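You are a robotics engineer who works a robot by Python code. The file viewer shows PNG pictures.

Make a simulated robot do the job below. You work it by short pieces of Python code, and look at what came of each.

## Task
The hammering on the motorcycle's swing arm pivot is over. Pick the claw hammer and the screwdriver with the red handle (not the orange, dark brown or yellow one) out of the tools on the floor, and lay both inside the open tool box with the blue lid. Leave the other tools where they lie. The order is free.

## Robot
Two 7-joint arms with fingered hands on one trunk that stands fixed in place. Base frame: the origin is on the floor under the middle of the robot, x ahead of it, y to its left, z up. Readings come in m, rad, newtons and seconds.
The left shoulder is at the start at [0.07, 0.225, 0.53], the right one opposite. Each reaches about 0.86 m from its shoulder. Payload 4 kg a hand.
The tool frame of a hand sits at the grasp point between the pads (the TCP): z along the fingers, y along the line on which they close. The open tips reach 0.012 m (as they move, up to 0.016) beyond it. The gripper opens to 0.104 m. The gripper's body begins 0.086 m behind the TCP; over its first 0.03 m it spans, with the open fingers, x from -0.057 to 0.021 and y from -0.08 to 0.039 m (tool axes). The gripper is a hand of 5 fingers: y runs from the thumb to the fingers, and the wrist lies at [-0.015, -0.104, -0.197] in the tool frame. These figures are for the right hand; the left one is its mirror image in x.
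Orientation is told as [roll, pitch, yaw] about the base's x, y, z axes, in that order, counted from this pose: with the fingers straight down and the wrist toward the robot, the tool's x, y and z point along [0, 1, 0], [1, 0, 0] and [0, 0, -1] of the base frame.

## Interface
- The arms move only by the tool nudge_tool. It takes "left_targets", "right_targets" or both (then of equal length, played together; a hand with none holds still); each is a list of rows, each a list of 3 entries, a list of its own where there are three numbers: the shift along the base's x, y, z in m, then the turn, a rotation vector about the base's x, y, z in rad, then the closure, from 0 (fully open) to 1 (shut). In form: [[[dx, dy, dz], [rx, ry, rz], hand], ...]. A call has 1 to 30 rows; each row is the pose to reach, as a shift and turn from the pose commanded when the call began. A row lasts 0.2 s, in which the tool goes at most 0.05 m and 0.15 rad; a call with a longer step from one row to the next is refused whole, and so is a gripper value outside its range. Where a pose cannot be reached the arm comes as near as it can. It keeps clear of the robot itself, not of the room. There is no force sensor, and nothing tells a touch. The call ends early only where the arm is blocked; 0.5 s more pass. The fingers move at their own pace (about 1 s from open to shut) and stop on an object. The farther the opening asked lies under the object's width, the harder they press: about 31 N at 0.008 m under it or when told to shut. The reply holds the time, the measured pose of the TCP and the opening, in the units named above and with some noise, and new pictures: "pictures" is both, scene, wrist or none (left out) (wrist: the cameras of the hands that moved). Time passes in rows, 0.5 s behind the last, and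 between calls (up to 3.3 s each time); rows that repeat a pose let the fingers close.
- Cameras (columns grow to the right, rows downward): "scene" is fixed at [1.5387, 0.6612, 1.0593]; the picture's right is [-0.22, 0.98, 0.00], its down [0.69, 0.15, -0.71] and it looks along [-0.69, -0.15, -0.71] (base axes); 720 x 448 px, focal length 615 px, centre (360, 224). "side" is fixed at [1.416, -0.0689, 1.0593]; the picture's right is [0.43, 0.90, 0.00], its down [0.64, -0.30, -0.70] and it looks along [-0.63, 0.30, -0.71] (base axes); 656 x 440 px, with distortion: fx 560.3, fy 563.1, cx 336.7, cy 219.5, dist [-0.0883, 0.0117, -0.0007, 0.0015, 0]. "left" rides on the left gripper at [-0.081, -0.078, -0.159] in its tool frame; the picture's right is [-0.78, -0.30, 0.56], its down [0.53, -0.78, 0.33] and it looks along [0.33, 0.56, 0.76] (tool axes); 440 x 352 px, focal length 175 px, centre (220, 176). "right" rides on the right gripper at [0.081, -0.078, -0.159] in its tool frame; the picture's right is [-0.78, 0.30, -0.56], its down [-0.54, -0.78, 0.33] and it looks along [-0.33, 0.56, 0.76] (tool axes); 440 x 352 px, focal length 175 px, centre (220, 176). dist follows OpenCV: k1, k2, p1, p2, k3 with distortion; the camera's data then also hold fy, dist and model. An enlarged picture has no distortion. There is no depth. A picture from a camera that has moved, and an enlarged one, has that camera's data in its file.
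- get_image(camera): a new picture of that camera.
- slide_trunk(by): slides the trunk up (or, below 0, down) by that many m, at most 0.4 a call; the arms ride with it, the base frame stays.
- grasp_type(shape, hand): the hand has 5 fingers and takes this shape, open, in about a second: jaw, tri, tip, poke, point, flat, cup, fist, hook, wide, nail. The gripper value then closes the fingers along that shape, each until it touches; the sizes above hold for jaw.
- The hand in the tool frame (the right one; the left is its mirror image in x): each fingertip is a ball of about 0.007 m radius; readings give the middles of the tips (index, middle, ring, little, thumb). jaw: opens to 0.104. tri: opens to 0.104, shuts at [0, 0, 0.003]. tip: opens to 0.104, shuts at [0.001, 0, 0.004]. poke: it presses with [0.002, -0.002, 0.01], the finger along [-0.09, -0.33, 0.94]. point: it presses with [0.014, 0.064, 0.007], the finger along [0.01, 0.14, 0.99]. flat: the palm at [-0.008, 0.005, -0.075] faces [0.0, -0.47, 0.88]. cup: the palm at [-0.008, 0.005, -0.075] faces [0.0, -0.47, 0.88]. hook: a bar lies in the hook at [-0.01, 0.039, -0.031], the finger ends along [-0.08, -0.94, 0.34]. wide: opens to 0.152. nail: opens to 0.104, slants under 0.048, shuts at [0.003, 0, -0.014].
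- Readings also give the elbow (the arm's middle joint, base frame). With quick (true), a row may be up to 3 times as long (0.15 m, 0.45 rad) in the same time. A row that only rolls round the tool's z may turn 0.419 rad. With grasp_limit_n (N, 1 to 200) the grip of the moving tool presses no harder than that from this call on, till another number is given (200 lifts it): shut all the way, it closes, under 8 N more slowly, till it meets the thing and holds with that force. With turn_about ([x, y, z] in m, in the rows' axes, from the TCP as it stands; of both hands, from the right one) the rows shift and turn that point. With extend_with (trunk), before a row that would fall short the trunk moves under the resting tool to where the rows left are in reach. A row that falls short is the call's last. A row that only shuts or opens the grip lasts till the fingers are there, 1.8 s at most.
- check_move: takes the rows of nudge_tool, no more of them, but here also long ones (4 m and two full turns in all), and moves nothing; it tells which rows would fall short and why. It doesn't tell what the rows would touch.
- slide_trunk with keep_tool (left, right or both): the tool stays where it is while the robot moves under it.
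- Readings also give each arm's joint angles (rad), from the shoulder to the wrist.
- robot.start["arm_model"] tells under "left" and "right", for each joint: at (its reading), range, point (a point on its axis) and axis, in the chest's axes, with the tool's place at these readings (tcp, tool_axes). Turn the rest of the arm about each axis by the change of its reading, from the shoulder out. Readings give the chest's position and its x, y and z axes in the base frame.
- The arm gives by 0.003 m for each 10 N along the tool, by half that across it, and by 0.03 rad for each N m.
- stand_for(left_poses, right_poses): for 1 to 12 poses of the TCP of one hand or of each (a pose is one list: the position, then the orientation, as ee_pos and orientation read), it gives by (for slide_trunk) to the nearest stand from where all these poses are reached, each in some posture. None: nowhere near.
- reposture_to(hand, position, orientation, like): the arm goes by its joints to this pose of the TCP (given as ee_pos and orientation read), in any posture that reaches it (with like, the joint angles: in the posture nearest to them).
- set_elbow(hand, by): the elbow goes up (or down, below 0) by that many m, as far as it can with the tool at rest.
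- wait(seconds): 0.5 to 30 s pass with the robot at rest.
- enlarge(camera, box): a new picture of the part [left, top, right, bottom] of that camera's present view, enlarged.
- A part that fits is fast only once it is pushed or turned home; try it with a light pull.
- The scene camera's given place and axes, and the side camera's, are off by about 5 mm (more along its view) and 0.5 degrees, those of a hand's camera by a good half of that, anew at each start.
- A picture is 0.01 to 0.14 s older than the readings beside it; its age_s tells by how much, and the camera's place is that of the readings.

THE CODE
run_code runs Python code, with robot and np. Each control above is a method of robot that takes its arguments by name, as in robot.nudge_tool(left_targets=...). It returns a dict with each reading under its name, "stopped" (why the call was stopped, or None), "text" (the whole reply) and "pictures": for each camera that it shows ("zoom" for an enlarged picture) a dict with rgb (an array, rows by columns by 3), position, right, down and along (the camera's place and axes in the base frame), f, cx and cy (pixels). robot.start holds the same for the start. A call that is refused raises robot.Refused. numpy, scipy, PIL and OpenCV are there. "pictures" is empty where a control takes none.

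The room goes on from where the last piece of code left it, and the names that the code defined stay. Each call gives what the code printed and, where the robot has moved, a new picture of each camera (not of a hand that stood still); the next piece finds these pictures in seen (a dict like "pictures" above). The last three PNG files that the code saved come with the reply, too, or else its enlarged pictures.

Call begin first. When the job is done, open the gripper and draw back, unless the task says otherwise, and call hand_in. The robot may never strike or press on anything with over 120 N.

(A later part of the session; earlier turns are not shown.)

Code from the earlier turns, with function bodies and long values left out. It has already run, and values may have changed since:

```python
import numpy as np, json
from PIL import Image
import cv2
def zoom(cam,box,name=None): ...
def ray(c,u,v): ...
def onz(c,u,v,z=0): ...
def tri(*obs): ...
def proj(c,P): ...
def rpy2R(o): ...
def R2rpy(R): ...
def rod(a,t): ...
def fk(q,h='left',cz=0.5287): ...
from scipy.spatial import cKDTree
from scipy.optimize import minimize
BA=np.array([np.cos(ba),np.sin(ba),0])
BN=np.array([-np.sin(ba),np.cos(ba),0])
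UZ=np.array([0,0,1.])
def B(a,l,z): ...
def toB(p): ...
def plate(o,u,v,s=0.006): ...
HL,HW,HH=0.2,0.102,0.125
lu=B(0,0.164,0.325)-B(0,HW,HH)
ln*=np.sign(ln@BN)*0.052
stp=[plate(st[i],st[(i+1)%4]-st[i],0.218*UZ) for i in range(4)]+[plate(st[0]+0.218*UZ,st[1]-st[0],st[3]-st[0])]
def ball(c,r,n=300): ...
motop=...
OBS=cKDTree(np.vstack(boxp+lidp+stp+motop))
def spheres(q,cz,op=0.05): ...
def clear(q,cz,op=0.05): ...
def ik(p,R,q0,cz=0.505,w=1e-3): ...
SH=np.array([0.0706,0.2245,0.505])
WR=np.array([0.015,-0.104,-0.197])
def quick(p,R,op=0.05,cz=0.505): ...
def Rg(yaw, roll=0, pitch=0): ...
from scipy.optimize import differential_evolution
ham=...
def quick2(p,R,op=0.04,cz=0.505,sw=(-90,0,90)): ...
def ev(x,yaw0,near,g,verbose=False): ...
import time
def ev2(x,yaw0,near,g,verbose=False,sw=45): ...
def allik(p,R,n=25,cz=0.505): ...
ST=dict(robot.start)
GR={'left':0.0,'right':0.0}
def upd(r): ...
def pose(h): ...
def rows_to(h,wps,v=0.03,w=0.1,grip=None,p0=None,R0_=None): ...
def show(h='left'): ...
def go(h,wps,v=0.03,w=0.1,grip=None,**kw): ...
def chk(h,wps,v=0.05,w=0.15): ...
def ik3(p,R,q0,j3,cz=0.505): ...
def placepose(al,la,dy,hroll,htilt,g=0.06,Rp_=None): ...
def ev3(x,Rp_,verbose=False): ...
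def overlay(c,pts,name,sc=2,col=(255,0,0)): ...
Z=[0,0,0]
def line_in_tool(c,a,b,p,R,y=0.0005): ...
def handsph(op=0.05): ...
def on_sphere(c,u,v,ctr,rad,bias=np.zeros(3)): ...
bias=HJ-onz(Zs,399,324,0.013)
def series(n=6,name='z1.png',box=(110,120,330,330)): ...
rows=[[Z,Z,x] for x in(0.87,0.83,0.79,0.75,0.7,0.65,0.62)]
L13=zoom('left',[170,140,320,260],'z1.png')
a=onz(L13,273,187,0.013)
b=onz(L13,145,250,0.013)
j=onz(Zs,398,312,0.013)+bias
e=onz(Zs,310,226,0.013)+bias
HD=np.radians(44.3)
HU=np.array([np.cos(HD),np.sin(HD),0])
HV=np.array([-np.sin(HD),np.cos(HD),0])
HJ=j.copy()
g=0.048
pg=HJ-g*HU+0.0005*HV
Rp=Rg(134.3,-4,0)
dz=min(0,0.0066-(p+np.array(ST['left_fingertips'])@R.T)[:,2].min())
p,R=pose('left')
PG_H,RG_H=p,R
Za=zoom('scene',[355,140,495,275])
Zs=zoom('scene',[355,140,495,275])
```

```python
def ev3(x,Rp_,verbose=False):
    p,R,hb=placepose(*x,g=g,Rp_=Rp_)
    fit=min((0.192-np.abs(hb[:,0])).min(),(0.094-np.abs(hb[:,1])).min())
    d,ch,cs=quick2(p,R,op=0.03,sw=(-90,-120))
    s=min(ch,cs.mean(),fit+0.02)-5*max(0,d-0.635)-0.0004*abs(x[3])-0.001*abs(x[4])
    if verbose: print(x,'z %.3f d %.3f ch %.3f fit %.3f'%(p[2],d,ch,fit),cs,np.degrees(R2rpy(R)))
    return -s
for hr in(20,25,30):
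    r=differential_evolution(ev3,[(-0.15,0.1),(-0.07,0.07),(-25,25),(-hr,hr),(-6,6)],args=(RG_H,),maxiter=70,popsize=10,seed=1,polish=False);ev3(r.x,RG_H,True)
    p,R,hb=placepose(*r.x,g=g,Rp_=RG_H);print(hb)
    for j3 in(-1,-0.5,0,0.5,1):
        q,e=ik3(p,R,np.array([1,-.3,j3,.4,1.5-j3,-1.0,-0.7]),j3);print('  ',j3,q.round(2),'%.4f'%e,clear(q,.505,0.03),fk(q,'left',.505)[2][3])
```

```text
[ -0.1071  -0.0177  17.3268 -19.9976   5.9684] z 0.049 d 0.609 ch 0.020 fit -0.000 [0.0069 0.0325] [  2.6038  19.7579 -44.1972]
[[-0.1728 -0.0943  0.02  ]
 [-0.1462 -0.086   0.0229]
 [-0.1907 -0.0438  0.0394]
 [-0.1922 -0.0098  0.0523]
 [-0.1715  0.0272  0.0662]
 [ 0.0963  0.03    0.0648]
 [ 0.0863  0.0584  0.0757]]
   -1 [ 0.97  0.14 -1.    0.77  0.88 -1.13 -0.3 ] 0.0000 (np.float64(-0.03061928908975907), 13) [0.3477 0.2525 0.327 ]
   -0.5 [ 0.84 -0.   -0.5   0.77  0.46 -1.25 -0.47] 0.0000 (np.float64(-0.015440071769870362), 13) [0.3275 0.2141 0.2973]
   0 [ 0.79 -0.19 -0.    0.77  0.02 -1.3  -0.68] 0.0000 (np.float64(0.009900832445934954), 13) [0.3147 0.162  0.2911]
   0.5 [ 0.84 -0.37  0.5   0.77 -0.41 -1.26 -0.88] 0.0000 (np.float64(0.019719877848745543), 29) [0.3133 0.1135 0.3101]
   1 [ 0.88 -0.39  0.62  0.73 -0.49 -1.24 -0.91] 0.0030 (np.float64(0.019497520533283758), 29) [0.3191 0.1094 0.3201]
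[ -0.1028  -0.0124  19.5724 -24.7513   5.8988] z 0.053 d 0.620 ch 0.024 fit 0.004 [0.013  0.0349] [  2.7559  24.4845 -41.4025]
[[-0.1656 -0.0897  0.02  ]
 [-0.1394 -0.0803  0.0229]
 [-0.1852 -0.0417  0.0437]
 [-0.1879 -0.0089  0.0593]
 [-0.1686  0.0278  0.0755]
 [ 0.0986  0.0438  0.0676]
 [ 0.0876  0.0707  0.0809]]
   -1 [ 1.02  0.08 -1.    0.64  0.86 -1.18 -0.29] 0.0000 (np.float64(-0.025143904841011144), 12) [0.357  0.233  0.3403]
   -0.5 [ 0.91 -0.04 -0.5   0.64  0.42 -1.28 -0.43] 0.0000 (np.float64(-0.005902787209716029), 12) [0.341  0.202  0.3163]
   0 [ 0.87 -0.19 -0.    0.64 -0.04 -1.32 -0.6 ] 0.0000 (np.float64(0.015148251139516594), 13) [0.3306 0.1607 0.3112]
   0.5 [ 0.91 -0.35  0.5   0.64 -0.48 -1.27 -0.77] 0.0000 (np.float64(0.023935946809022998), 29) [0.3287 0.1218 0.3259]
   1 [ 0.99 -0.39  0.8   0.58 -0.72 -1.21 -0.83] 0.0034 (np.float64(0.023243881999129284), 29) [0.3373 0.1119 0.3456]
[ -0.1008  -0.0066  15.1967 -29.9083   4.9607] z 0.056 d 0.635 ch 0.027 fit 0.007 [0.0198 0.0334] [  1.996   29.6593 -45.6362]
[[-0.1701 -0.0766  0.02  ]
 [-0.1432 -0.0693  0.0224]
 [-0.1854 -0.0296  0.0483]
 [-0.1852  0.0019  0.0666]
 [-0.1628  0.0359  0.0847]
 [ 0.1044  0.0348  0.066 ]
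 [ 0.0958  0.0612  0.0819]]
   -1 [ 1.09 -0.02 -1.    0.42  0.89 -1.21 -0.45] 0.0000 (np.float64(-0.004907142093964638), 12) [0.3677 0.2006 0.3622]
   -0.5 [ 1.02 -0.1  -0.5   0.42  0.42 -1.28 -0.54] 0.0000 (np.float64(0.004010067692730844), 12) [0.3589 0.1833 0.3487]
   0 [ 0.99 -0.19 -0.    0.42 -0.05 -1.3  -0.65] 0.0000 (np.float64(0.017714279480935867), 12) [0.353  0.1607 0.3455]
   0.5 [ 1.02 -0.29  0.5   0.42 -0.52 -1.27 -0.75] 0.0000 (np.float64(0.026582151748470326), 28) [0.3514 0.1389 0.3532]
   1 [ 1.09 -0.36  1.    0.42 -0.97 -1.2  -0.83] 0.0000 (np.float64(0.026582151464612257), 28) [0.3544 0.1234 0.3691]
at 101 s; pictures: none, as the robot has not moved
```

```python
Rh0=np.stack([HU,HV,UZ],1)
hpts=np.vstack([np.linspace(ham[0],ham[4],6),np.linspace([0.04,0,0],[-0.257,0,0],14),ham])+[g,0,0]
HT=hpts@Rh0.T@RG_H   # hammer points in tool frame
def simpath(wps,q0,j3s,cz=0.505,p0=None,Ra=None,held=None,v=0.04,w=0.2):
    if p0 is None: p0,Ra=pose('left')
    q=np.array(q0)
    for (pt,Rt),j3 in zip(wps,j3s):
        _,ab=rows_to('left',[(pt,Rt)],v,w,p0=p0,R0_=Ra);cm=(9,0);hm=9;em=0;j6=0
        for p,R in ab:
            q,e=ik3(p,R,q,j3,cz);cm=min(cm,clear(q,cz,0.03));em=max(em,e);j6=max(j6,abs(q[5]))
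            if held is not None: hm=min(hm,OBS.query(p+held@R.T)[0].min()-0.015)
        print(np.array(pt),'q',q.round(2),'err %.4f j6max %.2f arm %.3f/%d held %.3f'%(em,j6,*cm,hm));p0,Ra=pt,Rt
    return q
def pp(al,la,dy,hr,ht,z=None):
    p,R,_=placepose(al,la,dy,hr,ht,g=g,Rp_=RG_H)
    if z is not None: p=np.array([p[0],p[1],z])
    return p,R
W1=[((0.50,0.60,0.15),Rg(134,-4,0)),((0.52,0.58,0.27),Rg(80,-4,0)),((0.54,0.52,0.36),Rg(20,-4,0))]
W2=[((0.57,0.47,0.42),Rg(-45,-4,0)),pp(-0.03,-0.03,8,0,0,0.42)]
W3=[pp(-0.03,-0.03,8,-10,2,0.30),pp(-0.04,-0.02,8,-20,3,0.2),pp(-0.055,-0.01,10,-24,4,0.14),pp(-0.08,-0.008,12,-24,4,0.09),pp(-0.095,-0.008,12,-24,4)]
q=simpath(W1+W2,ST['left_joint angles'],[-0.8]*5,held=HT)
for j3 in(0,0.4):
    print(j3);simpath(W3,q,[j3]*5,p0=W2[-1][0],Ra=W2[-1][1],held=HT)
c=chk('left',W1)
```

```text
[0.5  0.6  0.15] q [ 0.87  0.9  -0.8   1.01  0.59 -1.88  2.26] err 0.0000 j6max 1.88 arm 0.068/10 held 0.036
[0.52 0.58 0.27] q [ 0.87  1.26 -0.8   1.58  0.72 -1.62  1.6 ] err 0.0000 j6max 1.86 arm 0.106/8 held 0.048
[0.54 0.52 0.36] q [ 1.03  1.42 -0.8   1.65  1.23 -1.22  0.58] err 0.0000 j6max 1.54 arm 0.172/8 held 0.096
[0.57 0.47 0.42] q [ 1.37  1.07 -0.8   1.07  1.71 -1.64 -0.75] err 0.0000 j6max 1.64 arm 0.150/30 held 0.080
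[0.7143 0.1138 0.42  ] q [ 1.53  0.22 -0.8   0.67  1.34 -1.48 -0.59] err 0.0000 j6max 1.62 arm 0.084/36 held 0.080
0
[0.7143 0.1138 0.3   ] q [ 1.29 -0.07 -0.    0.6   0.36 -1.6  -0.82] err 0.0000 j6max 1.69 arm 0.069/10 held 0.122
[0.7009 0.1184 0.2   ] q [ 1.25 -0.11  0.    0.39  0.19 -1.45 -0.85] err 0.0000 j6max 1.57 arm 0.046/11 held 0.039
[0.6831 0.1207 0.14  ] q [ 1.14 -0.13 -0.    0.41  0.1  -1.39 -0.8 ] err 0.0000 j6max 1.43 arm 0.018/11 held 0.011
[0.6598 0.1115 0.09  ] q [ 0.98 -0.15 -0.    0.56  0.07 -1.37 -0.76] err 0.0000 j6max 1.39 arm 0.002/12 held 0.010
[0.6463 0.1049 0.0493] q [ 0.93 -0.16  0.    0.52  0.05 -1.28 -0.76] err 0.0000 j6max 1.33 arm 0.002/12 held 0.004
0.4
[0.7143 0.1138 0.3   ] q [ 1.31 -0.19  0.4   0.6  -0.04 -1.62 -0.95] err 0.0000 j6max 1.73 arm 0.081/10 held 0.122
[0.7009 0.1184 0.2   ] q [ 1.26 -0.19  0.4   0.39 -0.19 -1.45 -0.93] err 0.0000 j6max 1.58 arm 0.054/11 held 0.039
[0.6831 0.1207 0.14  ] q [ 1.16 -0.21  0.4   0.41 -0.28 -1.38 -0.89] err 0.0000 j6max 1.42 arm 0.029/12 held 0.011
[0.6598 0.1115 0.09  ] q [ 1.   -0.26  0.4   0.56 -0.3  -1.36 -0.88] err 0.0000 j6max 1.38 arm 0.019/12 held 0.010
[0.6463 0.1049 0.0493] q [ 0.95 -0.26  0.4   0.52 -0.31 -1.27 -0.88] err 0.0000 j6max 1.32 arm 0.018/13 held 0.004
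every row is in reach
left fingertips at the last pose, as now bent (base frame): [[0.555, 0.519, 0.359], [0.551, 0.536, 0.358], [0.546, 0.552, 0.359], [0.538, 0.566, 0.37], [0.53, 0.516, 0.359]]
at 101 s; pictures: scene, side
```

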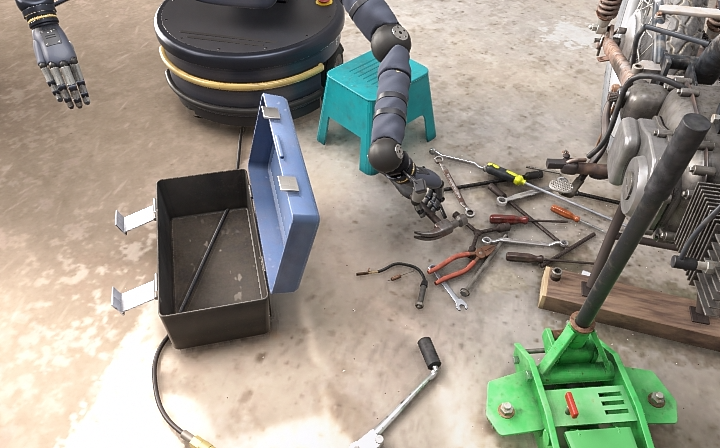

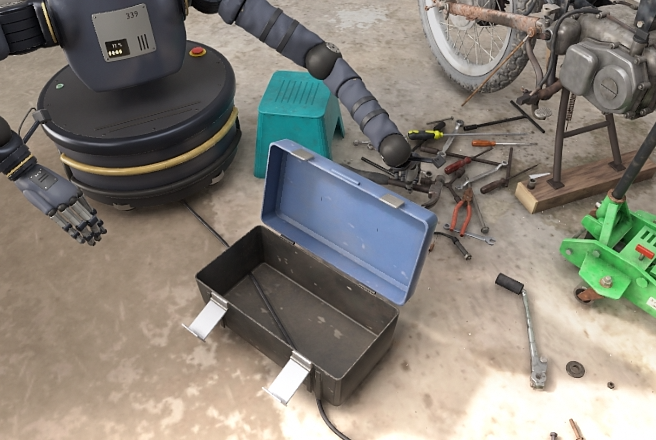

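```python
r=go('left',W1[:1],v=0.015);print(ST['left_fingertips'])
assert ST['left_grip_width']>0.01
r=go('left',W1[1:],v=0.02,w=0.075);print(ST['left_fingertips'])
La=zoom('left',(110,120,330,330),'z1.png')
```

```text
left p [0.5    0.5999 0.1518] rpy [ -3.7   0.1 133.9] w 0.0167 q [ 0.85  0.89 -0.74  1.01  0.55 -1.89  2.23] elbow [0.2432 0.4718 0.371 ] cz 0.505 clear 0.093/8  
[[-0.0046, 0.014, 0.0029], [0.0101, 0.0145, 0.0025], [0.0265, 0.0152, 0.0001], [0.0417, 0.0125, -0.0116], [-0.0008, -0.0114, 0.0021]]
left p [0.5389 0.521  0.3585] rpy [-4.4  0.2 20.1] w 0.0158 q [ 0.89  1.4  -0.64  1.65  1.21 -1.25  0.57] elbow [0.1357 0.5482 0.4731] cz 0.505 clear 0.186/30  
[[-0.0071, 0.0142, 0.0022], [0.0109, 0.0165, 0.0022], [0.0277, 0.0163, 0.0012], [0.0417, 0.0125, -0.0116], [-0.0007, -0.0122, 0.0021]]
at 109 s; pictures: scene, left, side, z1.png
```

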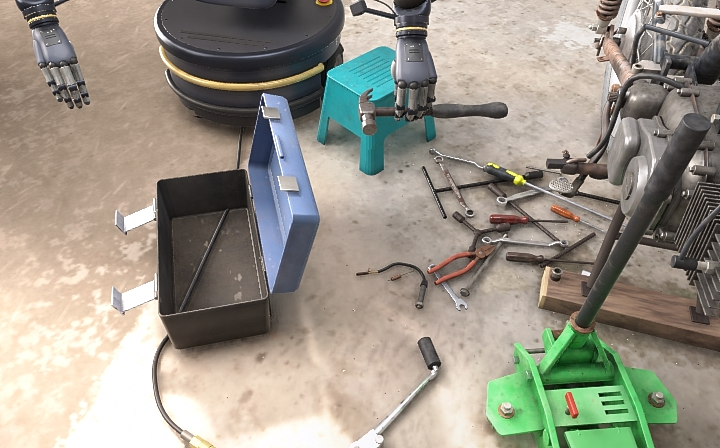

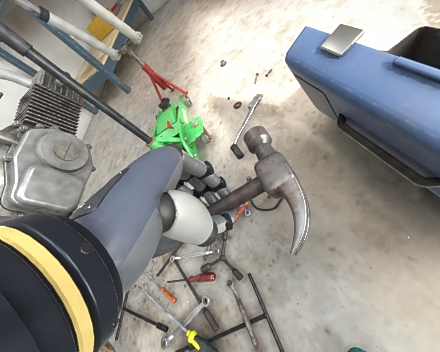

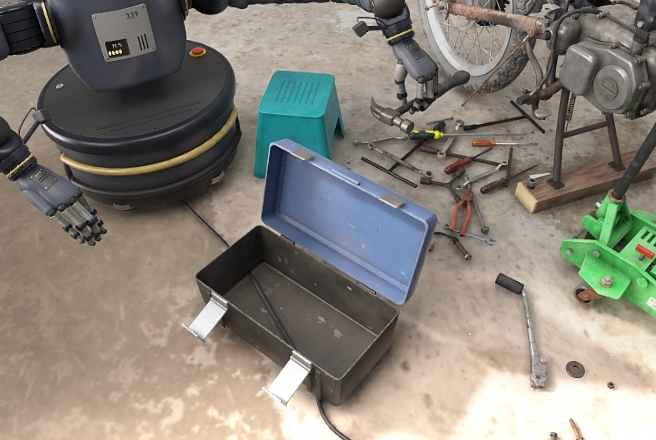

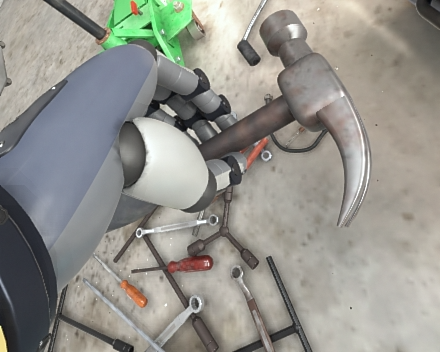

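```python
LS1=zoom('left',[165,245,255,317],'z3.png')
c=chk('left',W2)
assert 'every row' in c['text']
r=go('left',W2,v=0.02,w=0.075);print(ST['left_fingertips'])
La=zoom('left',(110,120,330,330),'z1.png')
print(r['text'])
```

```text
every row is in reach
left fingertips at the last pose, as now bent (base frame): [[0.717, 0.098, 0.419], [0.733, 0.107, 0.418], [0.746, 0.116, 0.418], [0.758, 0.127, 0.43], [0.707, 0.123, 0.419]]
Traceback (most recent call last):
  File "code41", line 5, in <module>
    r=go('left',W2,v=0.02,w=0.075);print(ST['left_fingertips'])
  File "code10", line 28, in go
    assert len(rows)<=30,len(rows)
           ^^^^^^^^^^^^^
AssertionError: 36
at 109 s; pictures: scene, side, z3.png
```

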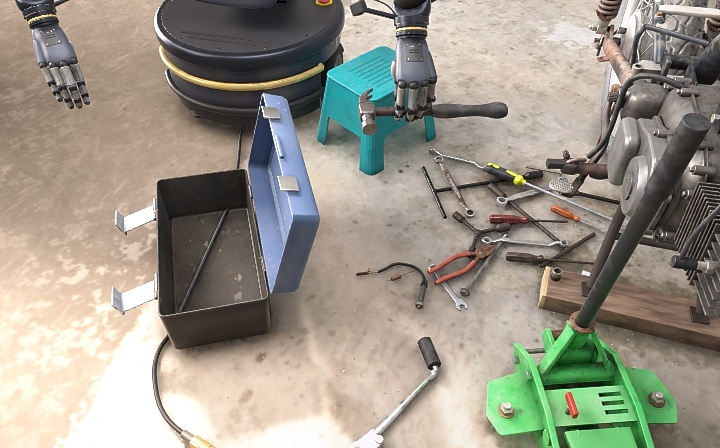

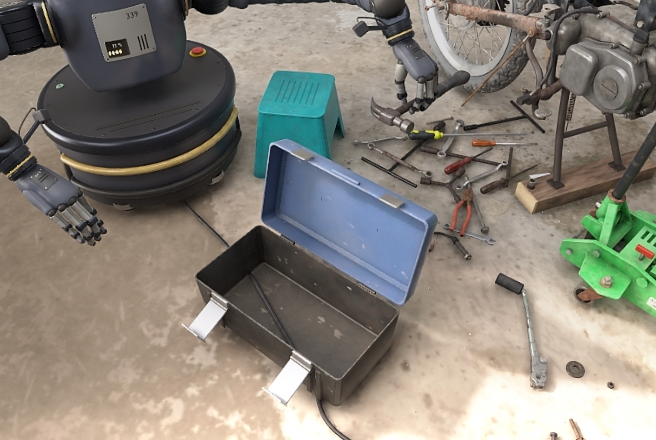

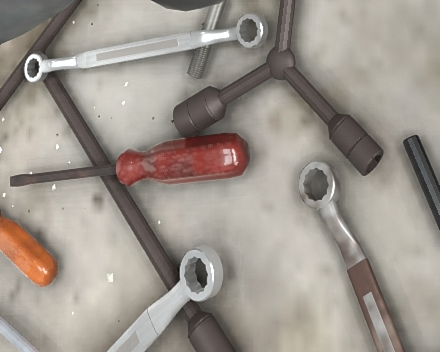

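```python
r=go('left',W2[:1],v=0.02,w=0.075)
assert ST['left_grip_width']>0.01 and not ST['stopped']
r=go('left',W2[1:],v=0.02,w=0.075);print(ST['left_fingertips'])
La=zoom('left',(110,120,330,330),'z1.png')
```

```text
left p [0.5715 0.471  0.4226] rpy [ -3.8  -0.1 -45.1] w 0.0156 q [ 1.32  1.02 -0.64  1.06  1.6  -1.71 -0.75] elbow [0.2491 0.4978 0.4717] cz 0.503 clear 0.157/30  
left p [0.7147 0.1121 0.418 ] rpy [ -4.1  -0.2 -55.7] w 0.0156 q [ 1.52  0.23 -0.82  0.68  1.36 -1.47 -0.58] elbow [0.397  0.2873 0.5081] cz 0.510 clear 0.146/8  
[[-0.0043, 0.0142, 0.0032], [0.0094, 0.0151, 0.0032], [0.0285, 0.0143, 0.001], [0.0417, 0.0125, -0.0116], [-0.001, -0.0114, 0.0022]]
at 117 s; pictures: scene, left, side, z1.png
```

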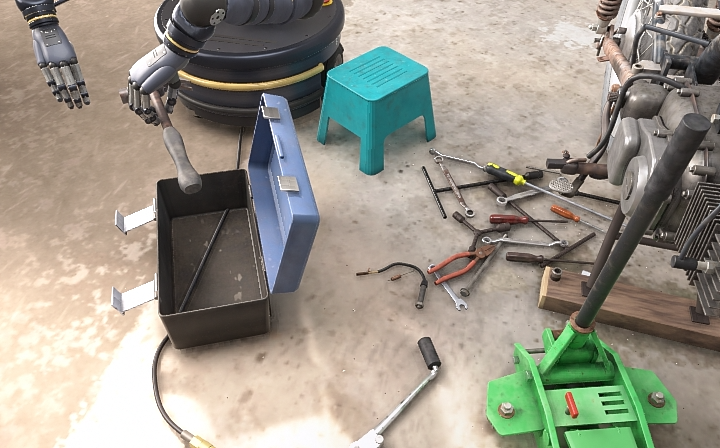

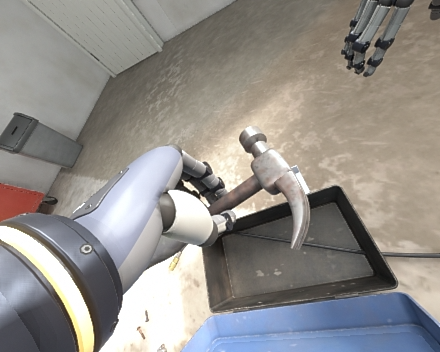

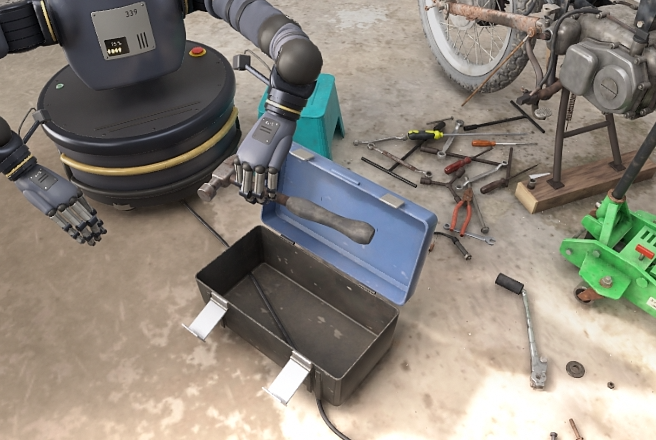

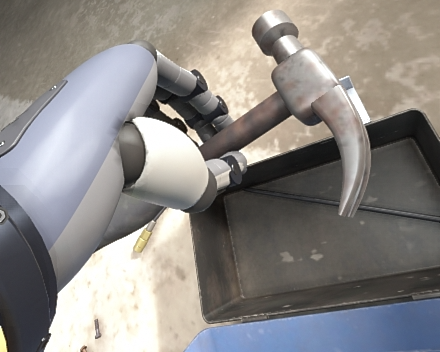

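```python
def drawlines(c,segs,name,sc=2):
    im=cv2.resize(np.ascontiguousarray(c['rgb']),None,fx=sc,fy=sc,interpolation=cv2.INTER_CUBIC)
    for a,b in segs:
        P=np.linspace(a,b,20);ok=((P-c['position'])@c['along'])>0.02;uv=proj(c,P[ok])*sc
        for i in range(len(uv)-1): cv2.line(im,tuple(int(x) for x in uv[i]),tuple(int(x) for x in uv[i+1]),(255,0,0),1)
    Image.fromarray(im).save(name)
cs=[B(-HL,-HW,HH),B(-HL,HW,HH),B(HL,HW,HH),B(HL,-HW,HH)]
SEG=[(cs[i],cs[(i+1)%4]) for i in range(4)]+[(cs[1],cs[1]+lu),(cs[2],cs[2]+lu),(cs[1]+lu,cs[2]+lu),(cs[1]+lu,cs[1]+lu+ln)]
Lx=zoom('left',[180,144,440,352]);drawlines(Lx,SEG,'z1.png')
Rx=zoom('right',[40,0,280,192]);drawlines(Rx,SEG,'z2.png')
r=upd(robot.set_elbow(hand='left',by=-0.05));show();print([l for l in r['text'].split('\n') if 'elbow' in l])
```

```text
left p [0.7149 0.1119 0.4182] rpy [ -4.1  -0.3 -55.7] w 0.0155 q [ 1.44  0.08 -0.31  0.66  0.87 -1.63 -0.66] elbow [0.3998 0.2473 0.4804] cz 0.504 clear 0.115/8  
['left_elbow: [0.3998, 0.2473, 0.4804]', 'right_elbow: [0.2417, -0.5053, 0.5438]']
at 118 s; pictures: scene, side, z1.png, z2.png
```

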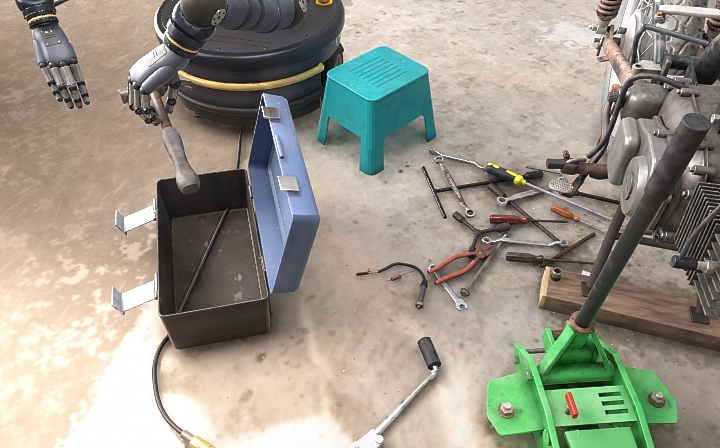

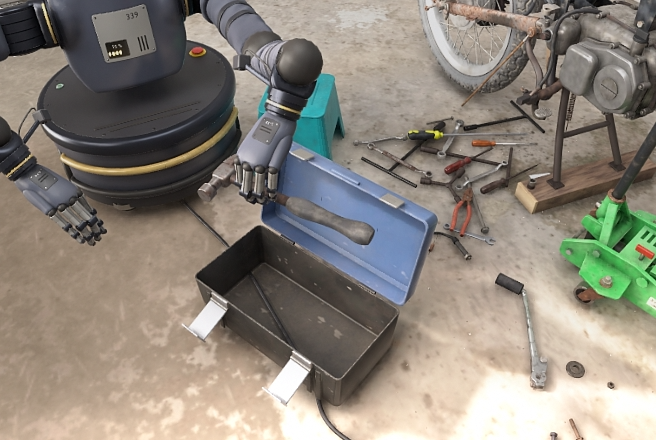

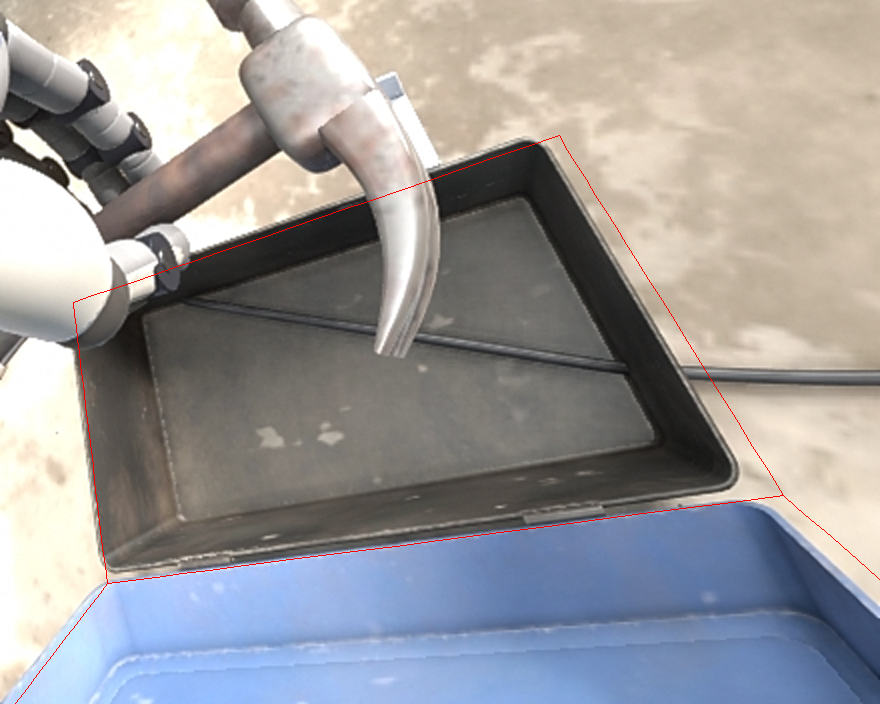

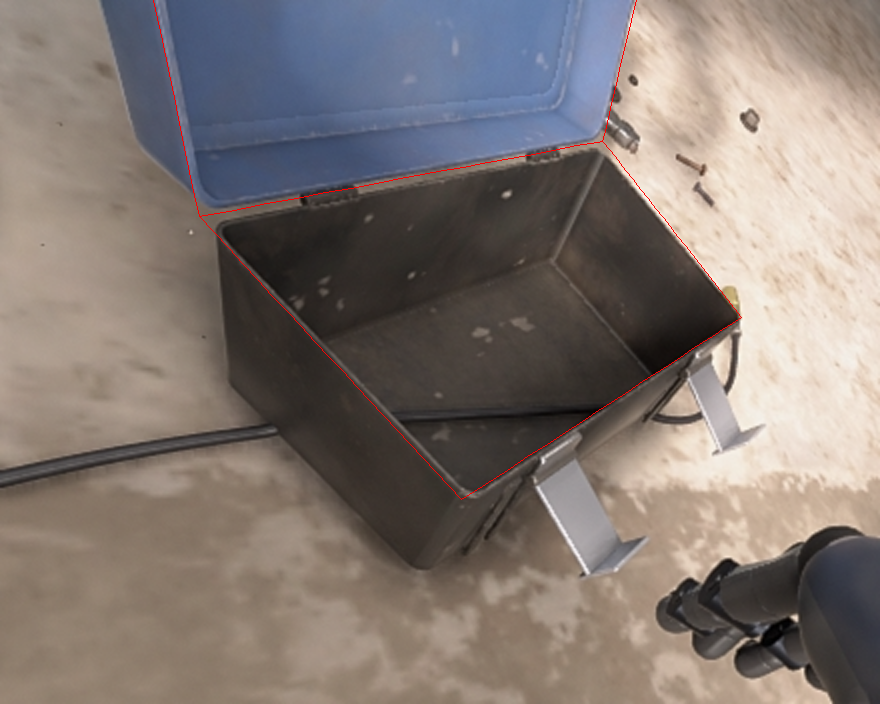

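```python
for n,(u,v) in dict(nearR=(526,196),nearL=(660,443),farL=(180,520),farR=(143,314)).items(): print(n,toB(onz(Lx,u/2,v/2,0.004)))
print('farL floor',toB(tri((Lx,90,260),(Rx,553/2,262/2))[0]), 'rim nearL',toB(tri((Lx,742/2,485/2),(Rx,217/2,225/2))[0]),'rim nearR',toB(tri((Lx,538/2,137/2),(Rx,467/2,499/2))[0]),'rim farL',toB(tri((Lx,105/2,573/2),(Rx,603/2,148/2))[0]))
print('lid corner',toB(tri((Lx,765/2,502/2),(Rx,200/2,209/2))[0]))
p,R=pose('left');q0=np.array(ST['left_joint angles'])
q,e=ik3(p,R,q0,0.7,0.504);print(q,e)
dev=[np.linalg.norm(fk(q0+s*(q-q0),'left',0.504)[0]-p) for s in np.linspace(0,1,7)];print(np.array(dev))
r=upd(robot.reposture_to(hand='left',position=p.tolist(),orientation=R2rpy(R).tolist(),like=q.tolist()));show();print(ST['left_fingertips'],ST['time_s'])
La=zoom('left',(110,120,330,330),'z1.png')
```

```text
nearR [-0.1798 -0.0995  0.004 ]
nearL [-0.1777  0.0828  0.004 ]
farL [0.1954 0.081  0.004 ]
farR [ 0.1956 -0.1023  0.004 ]
farL floor [ 0.1966  0.0841 -0.0019] rim nearL [-0.1894  0.0983  0.1187] rim nearR [-0.1914 -0.1046  0.1203] rim farL [0.2028 0.098  0.1203]
lid corner [-0.1936  0.1057  0.1229]
[ 1.5062 -0.2247  0.7     0.6579 -0.1629 -1.7472 -0.9824] 3.334510942849089e-09
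[0.002  0.0183 0.0289 0.0325 0.0288 0.0179 0.    ]
left p [0.714  0.1121 0.4149] rpy [ -4.1  -0.3 -55.7] w 0.0155 q [ 1.43  0.05 -0.2   0.67  0.76 -1.66 -0.69] elbow [0.3997 0.2372 0.4759] cz 0.502 clear 0.109/8  
[[-0.0043, 0.0142, 0.0032], [0.0094, 0.0151, 0.0032], [0.0285, 0.0145, 0.0013], [0.0417, 0.0125, -0.0116], [-0.001, -0.0114, 0.0022]] 119.9
at 120 s; pictures: scene, left, side, z1.png
```

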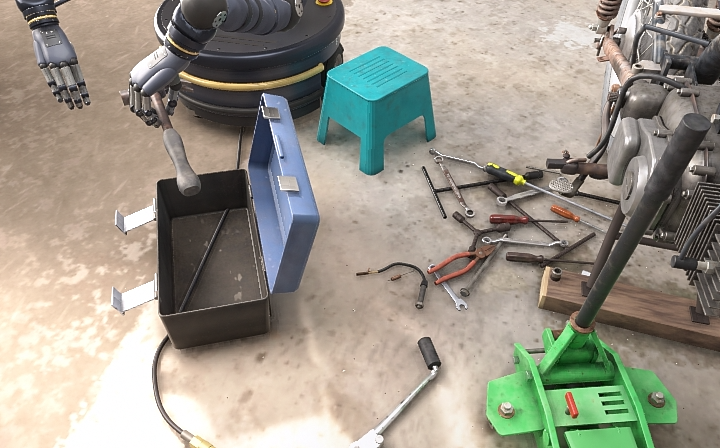

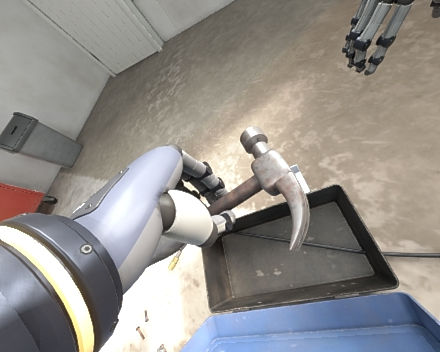

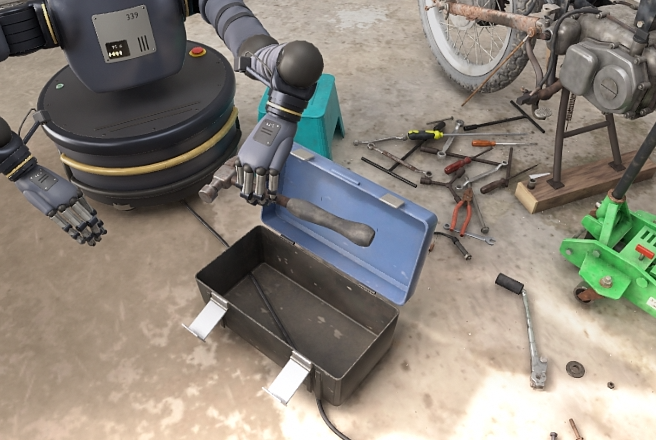

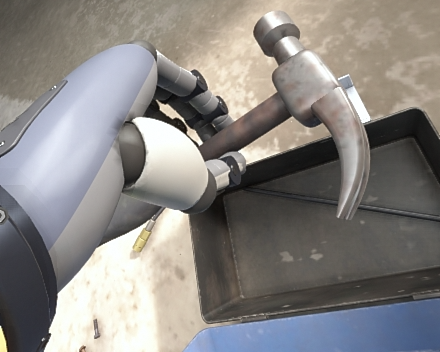

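```python
print(r['text'])
r=upd(robot.set_elbow(hand='left',by=-0.03));show();print(r['text'].split('right_elbow')[1])
c=chk('left',W3)
```

```text
time_s: 119.9
left_ee_pos: [0.714, 0.1121, 0.4149]
left_orientation: [-0.071, -0.005, -0.972]
left_grip_width: 0.0155
left_shape: jaw
left_fingertips: [[-0.0043, 0.0142, 0.0032], [0.0094, 0.0151, 0.0032], [0.0285, 0.0145, 0.0013], [0.0417, 0.0125, -0.0116], [-0.001, -0.0114, 0.0022]]
left_joint angles: [1.431, 0.049, -0.197, 0.667, 0.757, -1.66, -0.689]
left_elbow: [0.3997, 0.2372, 0.4759]
right_ee_pos: [0.5288, -0.2088, 0.3]
right_orientation: [0.002, 0.002, 0.743]
right_grip_width: 0.1036
right_shape: jaw
right_fingertips: [[0.0051, 0.058, 0.0033], [-0.0114, 0.059, 0.004], [-0.028, 0.0592, 0.0001], [-0.0429, 0.0564, -0.0185], [0.0002, -0.0586, 0.0023]]
right_joint angles: [1.845, 1.065, -1.927, 1.932, -1.566, 0.777, -3.009]
right_elbow: [0.2447, -0.503, 0.5441]
trunk travel left (down, up): [0.002, 0.942]
chest position: [-0.0003, -0.001, 0.5022]
chest axes: [[1.0, 0.0, -0.0013], [0.0, 1.0, -0.0002], [0.0013, 0.0002, 1.0]]
left p [0.714  0.1121 0.4151] rpy [ -4.1  -0.3 -55.7] w 0.0157 q [ 1.43  0.05 -0.2   0.67  0.76 -1.66 -0.69] elbow [0.3997 0.2372 0.4759] cz 0.502 clear 0.109/8  
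: [0.2447, -0.503, 0.5441]
trunk travel left (down, up): [0.002, 0.942]
chest position: [-0.0003, -0.001, 0.5022]
chest axes: [[1.0, 0.0, -0.0011], [0.0, 1.0, 0.0], [0.0011, 0.0, 1.0]]
every row is in reach
left fingertips at the last pose, as now bent (base frame): [[0.651, 0.093, 0.041], [0.664, 0.102, 0.04], [0.677, 0.112, 0.042], [0.69, 0.119, 0.055], [0.639, 0.112, 0.052]]
at 120 s; pictures: scene, side
```

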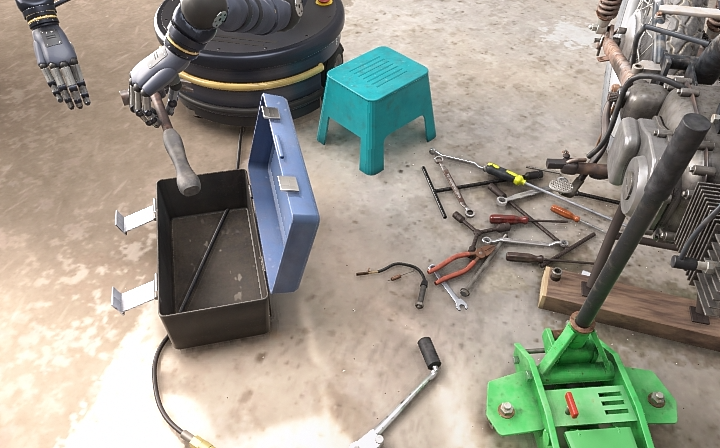

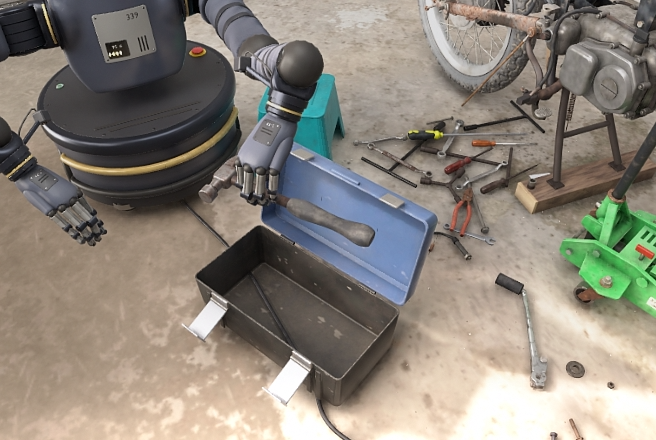

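```python
A0,A1,L0,L1_,HH=-0.192,0.203,-0.104,0.098,0.122
boxp=[plate(B(A0,l,0),(A1-A0)*BA,HH*UZ) for l in(L0,L1_)]+[plate(B(a,L0,0),(L1_-L0)*BN,HH*UZ) for a in(A0,A1)]
o=B(-0.197,0.103,HH);LL=0.4*BA;lu=B(0,0.16,0.325)-B(0,0.103,HH)
lidp=[plate(o+ln,LL,lu),plate(o,lu,ln,0.003),plate(o+LL,lu,ln),plate(o+lu,LL,ln),plate(o,LL,ln)]
OBS=cKDTree(np.vstack(boxp+lidp+stp+motop))
def spheres(q,cz,op=0.05):
    p,R,pts=fk(q,'left',cz);hs,hr=handsph(op);hr=hr.copy();hr[0]=0.038
    t=np.linspace(0,1,9)[:,None];t2=np.linspace(0,1,17)[:,None]
    C=np.vstack([pts[1]+t*(pts[3]-pts[1]),pts[3]+t2*(pts[5]-pts[3]),p+hs@R.T])
    r=np.r_[np.full(9,0.052),np.interp(t2[:,0],[0,0.5,0.85,1],[0.046,0.043,0.034,0.036]),hr]
    return C,r
qq=np.array([1,-.1,-0.2,.45,0.2,-1.3,-0.6])
def ev4(x,z=None,j3=-0.2,verbose=False):
    p,R=pp(*x,z=z);hb=np.array([toB(v) for v in p+HT@R.T])
    fit=min(hb[:,0].min()+0.182,0.195-hb[:,0].max(),hb[:,1].min()+0.097,0.085-hb[:,1].max())
    d=np.linalg.norm(p+R@WR-SH)
    if d>0.6385: return 0.05+d-0.6385
    q,e=ik3(p,R,qq,j3);c=clear(q,0.503,0.03)
    s=min(c[0],fit+0.012)-0.0003*abs(x[3])-0.0008*abs(x[4])-3*max(0,d-0.636)
    if verbose: print(np.array(x),'z %.3f d %.3f fit %.3f'%(p[2],d,fit),c,q.round(2),np.degrees(R2rpy(R)))
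    return -s
t=time.time()
for x0 in[(-0.085,-0.008,10,-26,4),(-0.09,-0.015,0,-22,3)]:
    r=minimize(lambda y:ev4(y*[0.01,0.01,5,3,2]),np.array(x0)/[0.01,0.01,5,3,2],method='Nelder-Mead',options=dict(maxfev=300,initial_simplex=np.array(x0)/[0.01,0.01,5,3,2]+np.vstack([np.zeros(5),np.eye(5)])))
    x=r.x*[0.01,0.01,5,3,2];ev4(x,verbose=True);ev4(x,j3=0.4,verbose=True);ev4(x,j3=-0.8,verbose=True)
print(time.time()-t)
```

```text
[ -0.072    0.0102   1.9447 -38.6377  15.3384] z 0.078 d 0.633 fit 0.025 (np.float64(0.03717139143396642), 36) [ 1.01 -0.19 -0.2   0.44 -0.1  -1.32 -0.74] [ 15.6211  36.8777 -49.8268]
[ -0.072    0.0102   1.9447 -38.6377  15.3384] z 0.078 d 0.633 fit 0.025 (np.float64(0.037171392495823706), 36) [ 1.02 -0.32  0.4   0.44 -0.66 -1.27 -0.88] [ 15.6211  36.8777 -49.8268]
[ -0.072    0.0102   1.9447 -38.6377  15.3384] z 0.078 d 0.633 fit 0.025 (np.float64(0.020647464947546545), 14) [ 1.07 -0.08 -0.8   0.44  0.47 -1.3  -0.6 ] [ 15.6211  36.8777 -49.8268]
[ -0.0838  -0.0124   6.9736 -28.5891   8.783 ] z 0.060 d 0.636 fit 0.012 (np.float64(0.02317864841486962), 36) [ 1.02 -0.16 -0.2   0.39  0.12 -1.24 -0.75] [  6.2486  28.0906 -51.9627]
[ -0.0838  -0.0124   6.9736 -28.5891   8.783 ] z 0.060 d 0.636 fit 0.012 (np.float64(0.023178648412120223), 36) [ 1.03 -0.27  0.4   0.39 -0.43 -1.22 -0.87] [  6.2486  28.0906 -51.9627]
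[ -0.0838  -0.0124   6.9736 -28.5891   8.783 ] z 0.060 d 0.636 fit 0.012 (np.float64(0.010404996184109241), 15) [ 1.07 -0.06 -0.8   0.39  0.68 -1.19 -0.63] [  6.2486  28.0906 -51.9627]
17.974963903427124
at 120 s; pictures: none, as the robot has not moved
```

```python
def optwp(z,hr,ht,x0,dy=None):
    def f(y): return ev4((y[0]*0.01,y[1]*0.01,y[2]*5 if dy is None else dy,hr,ht),z=z)
    y0=np.array(x0)/[0.01,0.01,5]
    r=minimize(f,y0,method='Nelder-Mead',options=dict(maxfev=90,initial_simplex=y0+np.vstack([np.zeros(3),np.eye(3)])))
    x=(r.x[0]*0.01,r.x[1]*0.01,r.x[2]*5 if dy is None else dy,hr,ht);ev4(x,z=z,verbose=True);return x
for hr,ht in[(-22,4),(-25,6),(-28,7)]: optwp(0.04,hr,ht,(-0.088,-0.012,7))
for z in(0.06,0.09,0.13,0.18,0.25): optwp(z,-25,6,(-0.088+(z-0.04)*0.3,-0.012,7),dy=7)
```

```text
[ -0.0964  -0.0262  12.9014 -22.       4.    ] z 0.040 d 0.636 fit 0.000 (np.float64(0.012062895105926182), 16) [ 0.98 -0.14 -0.2   0.39  0.26 -1.17 -0.7 ] [  0.5745  21.8206 -49.169 ]
[ -0.093   -0.0177  17.865  -25.       6.    ] z 0.040 d 0.636 fit 0.004 (np.float64(0.01600602515279443), 16) [ 0.99 -0.15 -0.2   0.39  0.17 -1.18 -0.58] [  2.8807  24.7265 -43.0323]
[ -0.0929  -0.0059  14.4542 -28.       7.    ] z 0.040 d 0.636 fit 0.004 (np.float64(0.016435376676531742), 16) [ 0.99 -0.15 -0.2   0.39  0.13 -1.21 -0.63] [  4.1875  27.6437 -45.5265]
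[ -0.0902  -0.02     7.     -25.       6.    ] z 0.060 d 0.634 fit 0.005 (np.float64(0.016934300686712575), 15) [ 1.   -0.15 -0.2   0.43  0.21 -1.25 -0.78] [  2.8807  24.7265 -53.8973]
[ -0.0749  -0.0202   7.     -25.       6.    ] z 0.090 d 0.636 fit 0.015 (np.float64(0.01693744682821166), 37) [ 1.07 -0.14 -0.2   0.39  0.23 -1.28 -0.79] [  2.8807  24.7265 -53.8973]
[ -0.0604  -0.0197   7.     -25.       6.    ] z 0.130 d 0.636 fit 0.016 (np.float64(0.026154903114485734), 14) [ 1.14 -0.13 -0.2   0.39  0.25 -1.34 -0.79] [  2.8807  24.7265 -53.8973]
[ -0.0421  -0.007    7.     -25.       6.    ] z 0.180 d 0.634 fit 0.028 (np.float64(0.040322444464314114), 14) [ 1.2  -0.09 -0.2   0.44  0.28 -1.45 -0.8 ] [  2.8807  24.7265 -53.8973]
[ -0.0526  -0.0019   7.     -25.       6.    ] z 0.250 d 0.615 fit 0.033 (np.float64(0.052708825411027865), 13) [ 1.18 -0.07 -0.2   0.71  0.28 -1.69 -0.75] [  2.8807  24.7265 -53.8973]
at 120 s; pictures: none, as the robot has not moved
```

```python
WD=[pp(-0.03,-0.015,8,-12,3,0.28),pp(-0.04,-0.008,8,-25,6,0.19),pp(-0.06,-0.014,8,-26,6,0.13),pp(-0.075,-0.014,9,-26,6,0.09),pp(-0.085,-0.013,10,-26,6.5,0.06),pp(-0.091,-0.013,10,-26,6.5,0.043)]
simpath(WD,ST['left_joint angles'],[-0.2]*6,cz=0.503,held=HT)
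c=chk('left',WD)
r=go('left',WD[:1],v=0.015,w=0.04)
assert ST['left_grip_width']>0.01 and not ST['stopped']
r=go('left',WD[1:2],v=0.012,w=0.035);print(ST['left_fingertips'])
La=zoom('left',(110,120,330,330),'z1.png')
Zs=zoom('scene',[120,40,340,300],'z2.png')
```

```text
[0.7077 0.1273 0.28  ] q [ 1.24  0.   -0.2   0.67  0.53 -1.6  -0.77] err 0.0000 j6max 1.66 arm 0.065/12 held 0.106
[0.6956 0.1292 0.19  ] q [ 1.22 -0.09 -0.2   0.43  0.28 -1.47 -0.78] err 0.0000 j6max 1.57 arm 0.048/14 held 0.033
[0.6803 0.1149 0.13  ] q [ 1.13 -0.12 -0.2   0.41  0.23 -1.37 -0.77] err 0.0000 j6max 1.43 arm 0.024/14 held 0.013
[0.6669 0.1083 0.09  ] q [ 1.05 -0.13 -0.2   0.44  0.21 -1.31 -0.74] err 0.0000 j6max 1.34 arm 0.014/15 held 0.011
[0.6575 0.1048 0.06  ] q [ 1.   -0.14 -0.2   0.43  0.18 -1.25 -0.72] err 0.0000 j6max 1.25 arm 0.014/15 held 0.006
[0.6521 0.1022 0.043 ] q [ 0.99 -0.15 -0.2   0.4   0.18 -1.21 -0.72] err 0.0000 j6max 1.21 arm 0.016/16 held 0.000
every row is in reach
left fingertips at the last pose, as now bent (base frame): [[0.656, 0.09, 0.034], [0.67, 0.099, 0.034], [0.683, 0.109, 0.037], [0.696, 0.114, 0.05], [0.645, 0.11, 0.046]]
left p [0.7084 0.1277 0.2791] rpy [ -0.9  11.7 -55.3] w 0.0157 q [ 1.25  0.04 -0.31  0.66  0.64 -1.57 -0.74] elbow [0.389  0.2338 0.4129] cz 0.502 clear 0.068/12  
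left p [0.6954 0.1305 0.1896] rpy [  3.2  25.  -52.6] w 0.0160 q [ 1.25 -0.05 -0.44  0.42  0.5  -1.44 -0.73] elbow [0.3871 0.1988 0.4108] cz 0.502 clear 0.050/13  
[[-0.0073, 0.0142, 0.0027], [0.0108, 0.0155, 0.0027], [0.0272, 0.0156, 0.001], [0.0417, 0.0125, -0.0116], [-0.0012, -0.0108, 0.0017]]
at 126 s; pictures: scene, left, side, z1.png, z2.png
```

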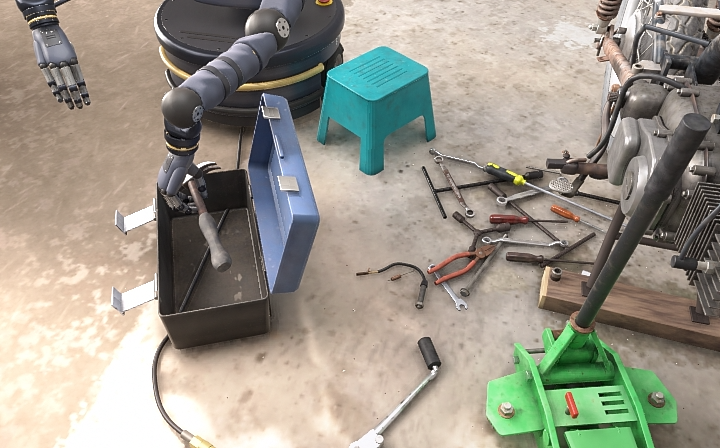

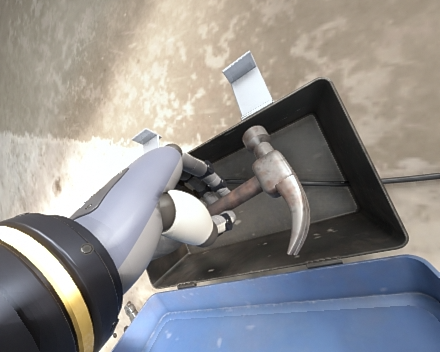

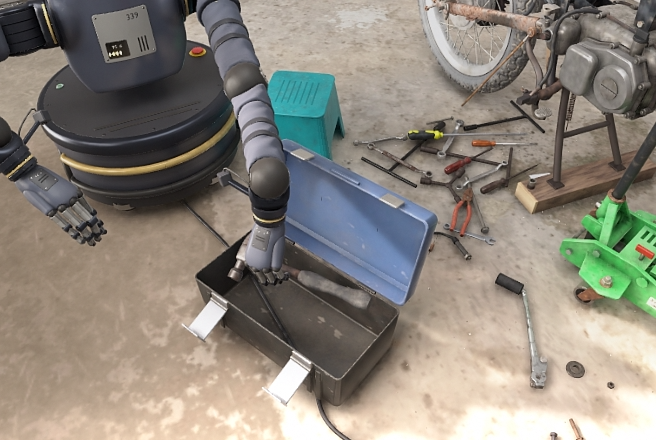

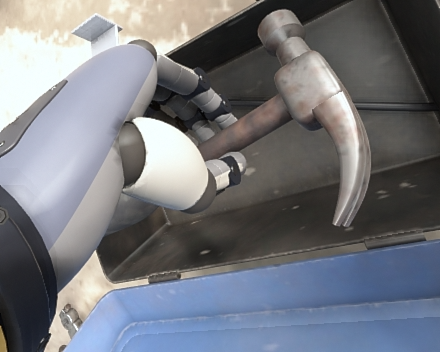

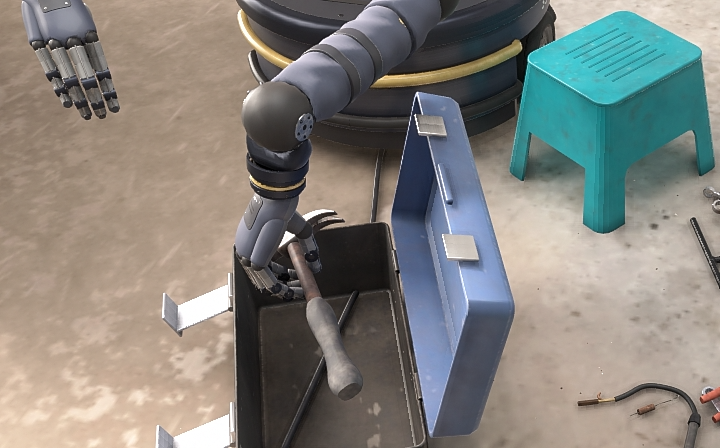

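```python
p,R=pose('left');q0=np.array(ST['left_joint angles'])
q,e=ik3(p,R,q0,0.8,0.503);print(q,e)
dev=[np.linalg.norm(fk(q0+s*(q-q0),'left',0.503)[0]-p) for s in np.linspace(0,1,7)];print(np.array(dev))
try:
    r=upd(robot.reposture_to(hand='left',position=p.tolist(),orientation=R2rpy(R).tolist(),like=q.tolist()));show();print(ST['left_fingertips'],ST['time_s'])
except robot.Refused as ex: print(ex)
```

```text
[ 1.2761 -0.2879  0.8     0.4434 -0.6917 -1.4224 -0.996 ] 1.6379325318053892e-13
[0.0035 0.0207 0.0314 0.0346 0.0304 0.0187 0.    ]
left p [0.695  0.1302 0.1867] rpy [  3.2  25.  -52.6] w 0.0158 q [ 1.23 -0.04 -0.44  0.43  0.5  -1.44 -0.73] elbow [0.3885 0.1995 0.4129] cz 0.502 clear 0.046/14  
[[-0.0063, 0.0143, 0.0035], [0.0112, 0.015, 0.003], [0.0279, 0.0154, 0.0003], [0.0417, 0.0125, -0.0116], [-0.0012, -0.0108, 0.0017]] 127.2
at 127 s; pictures: scene, left, side
```

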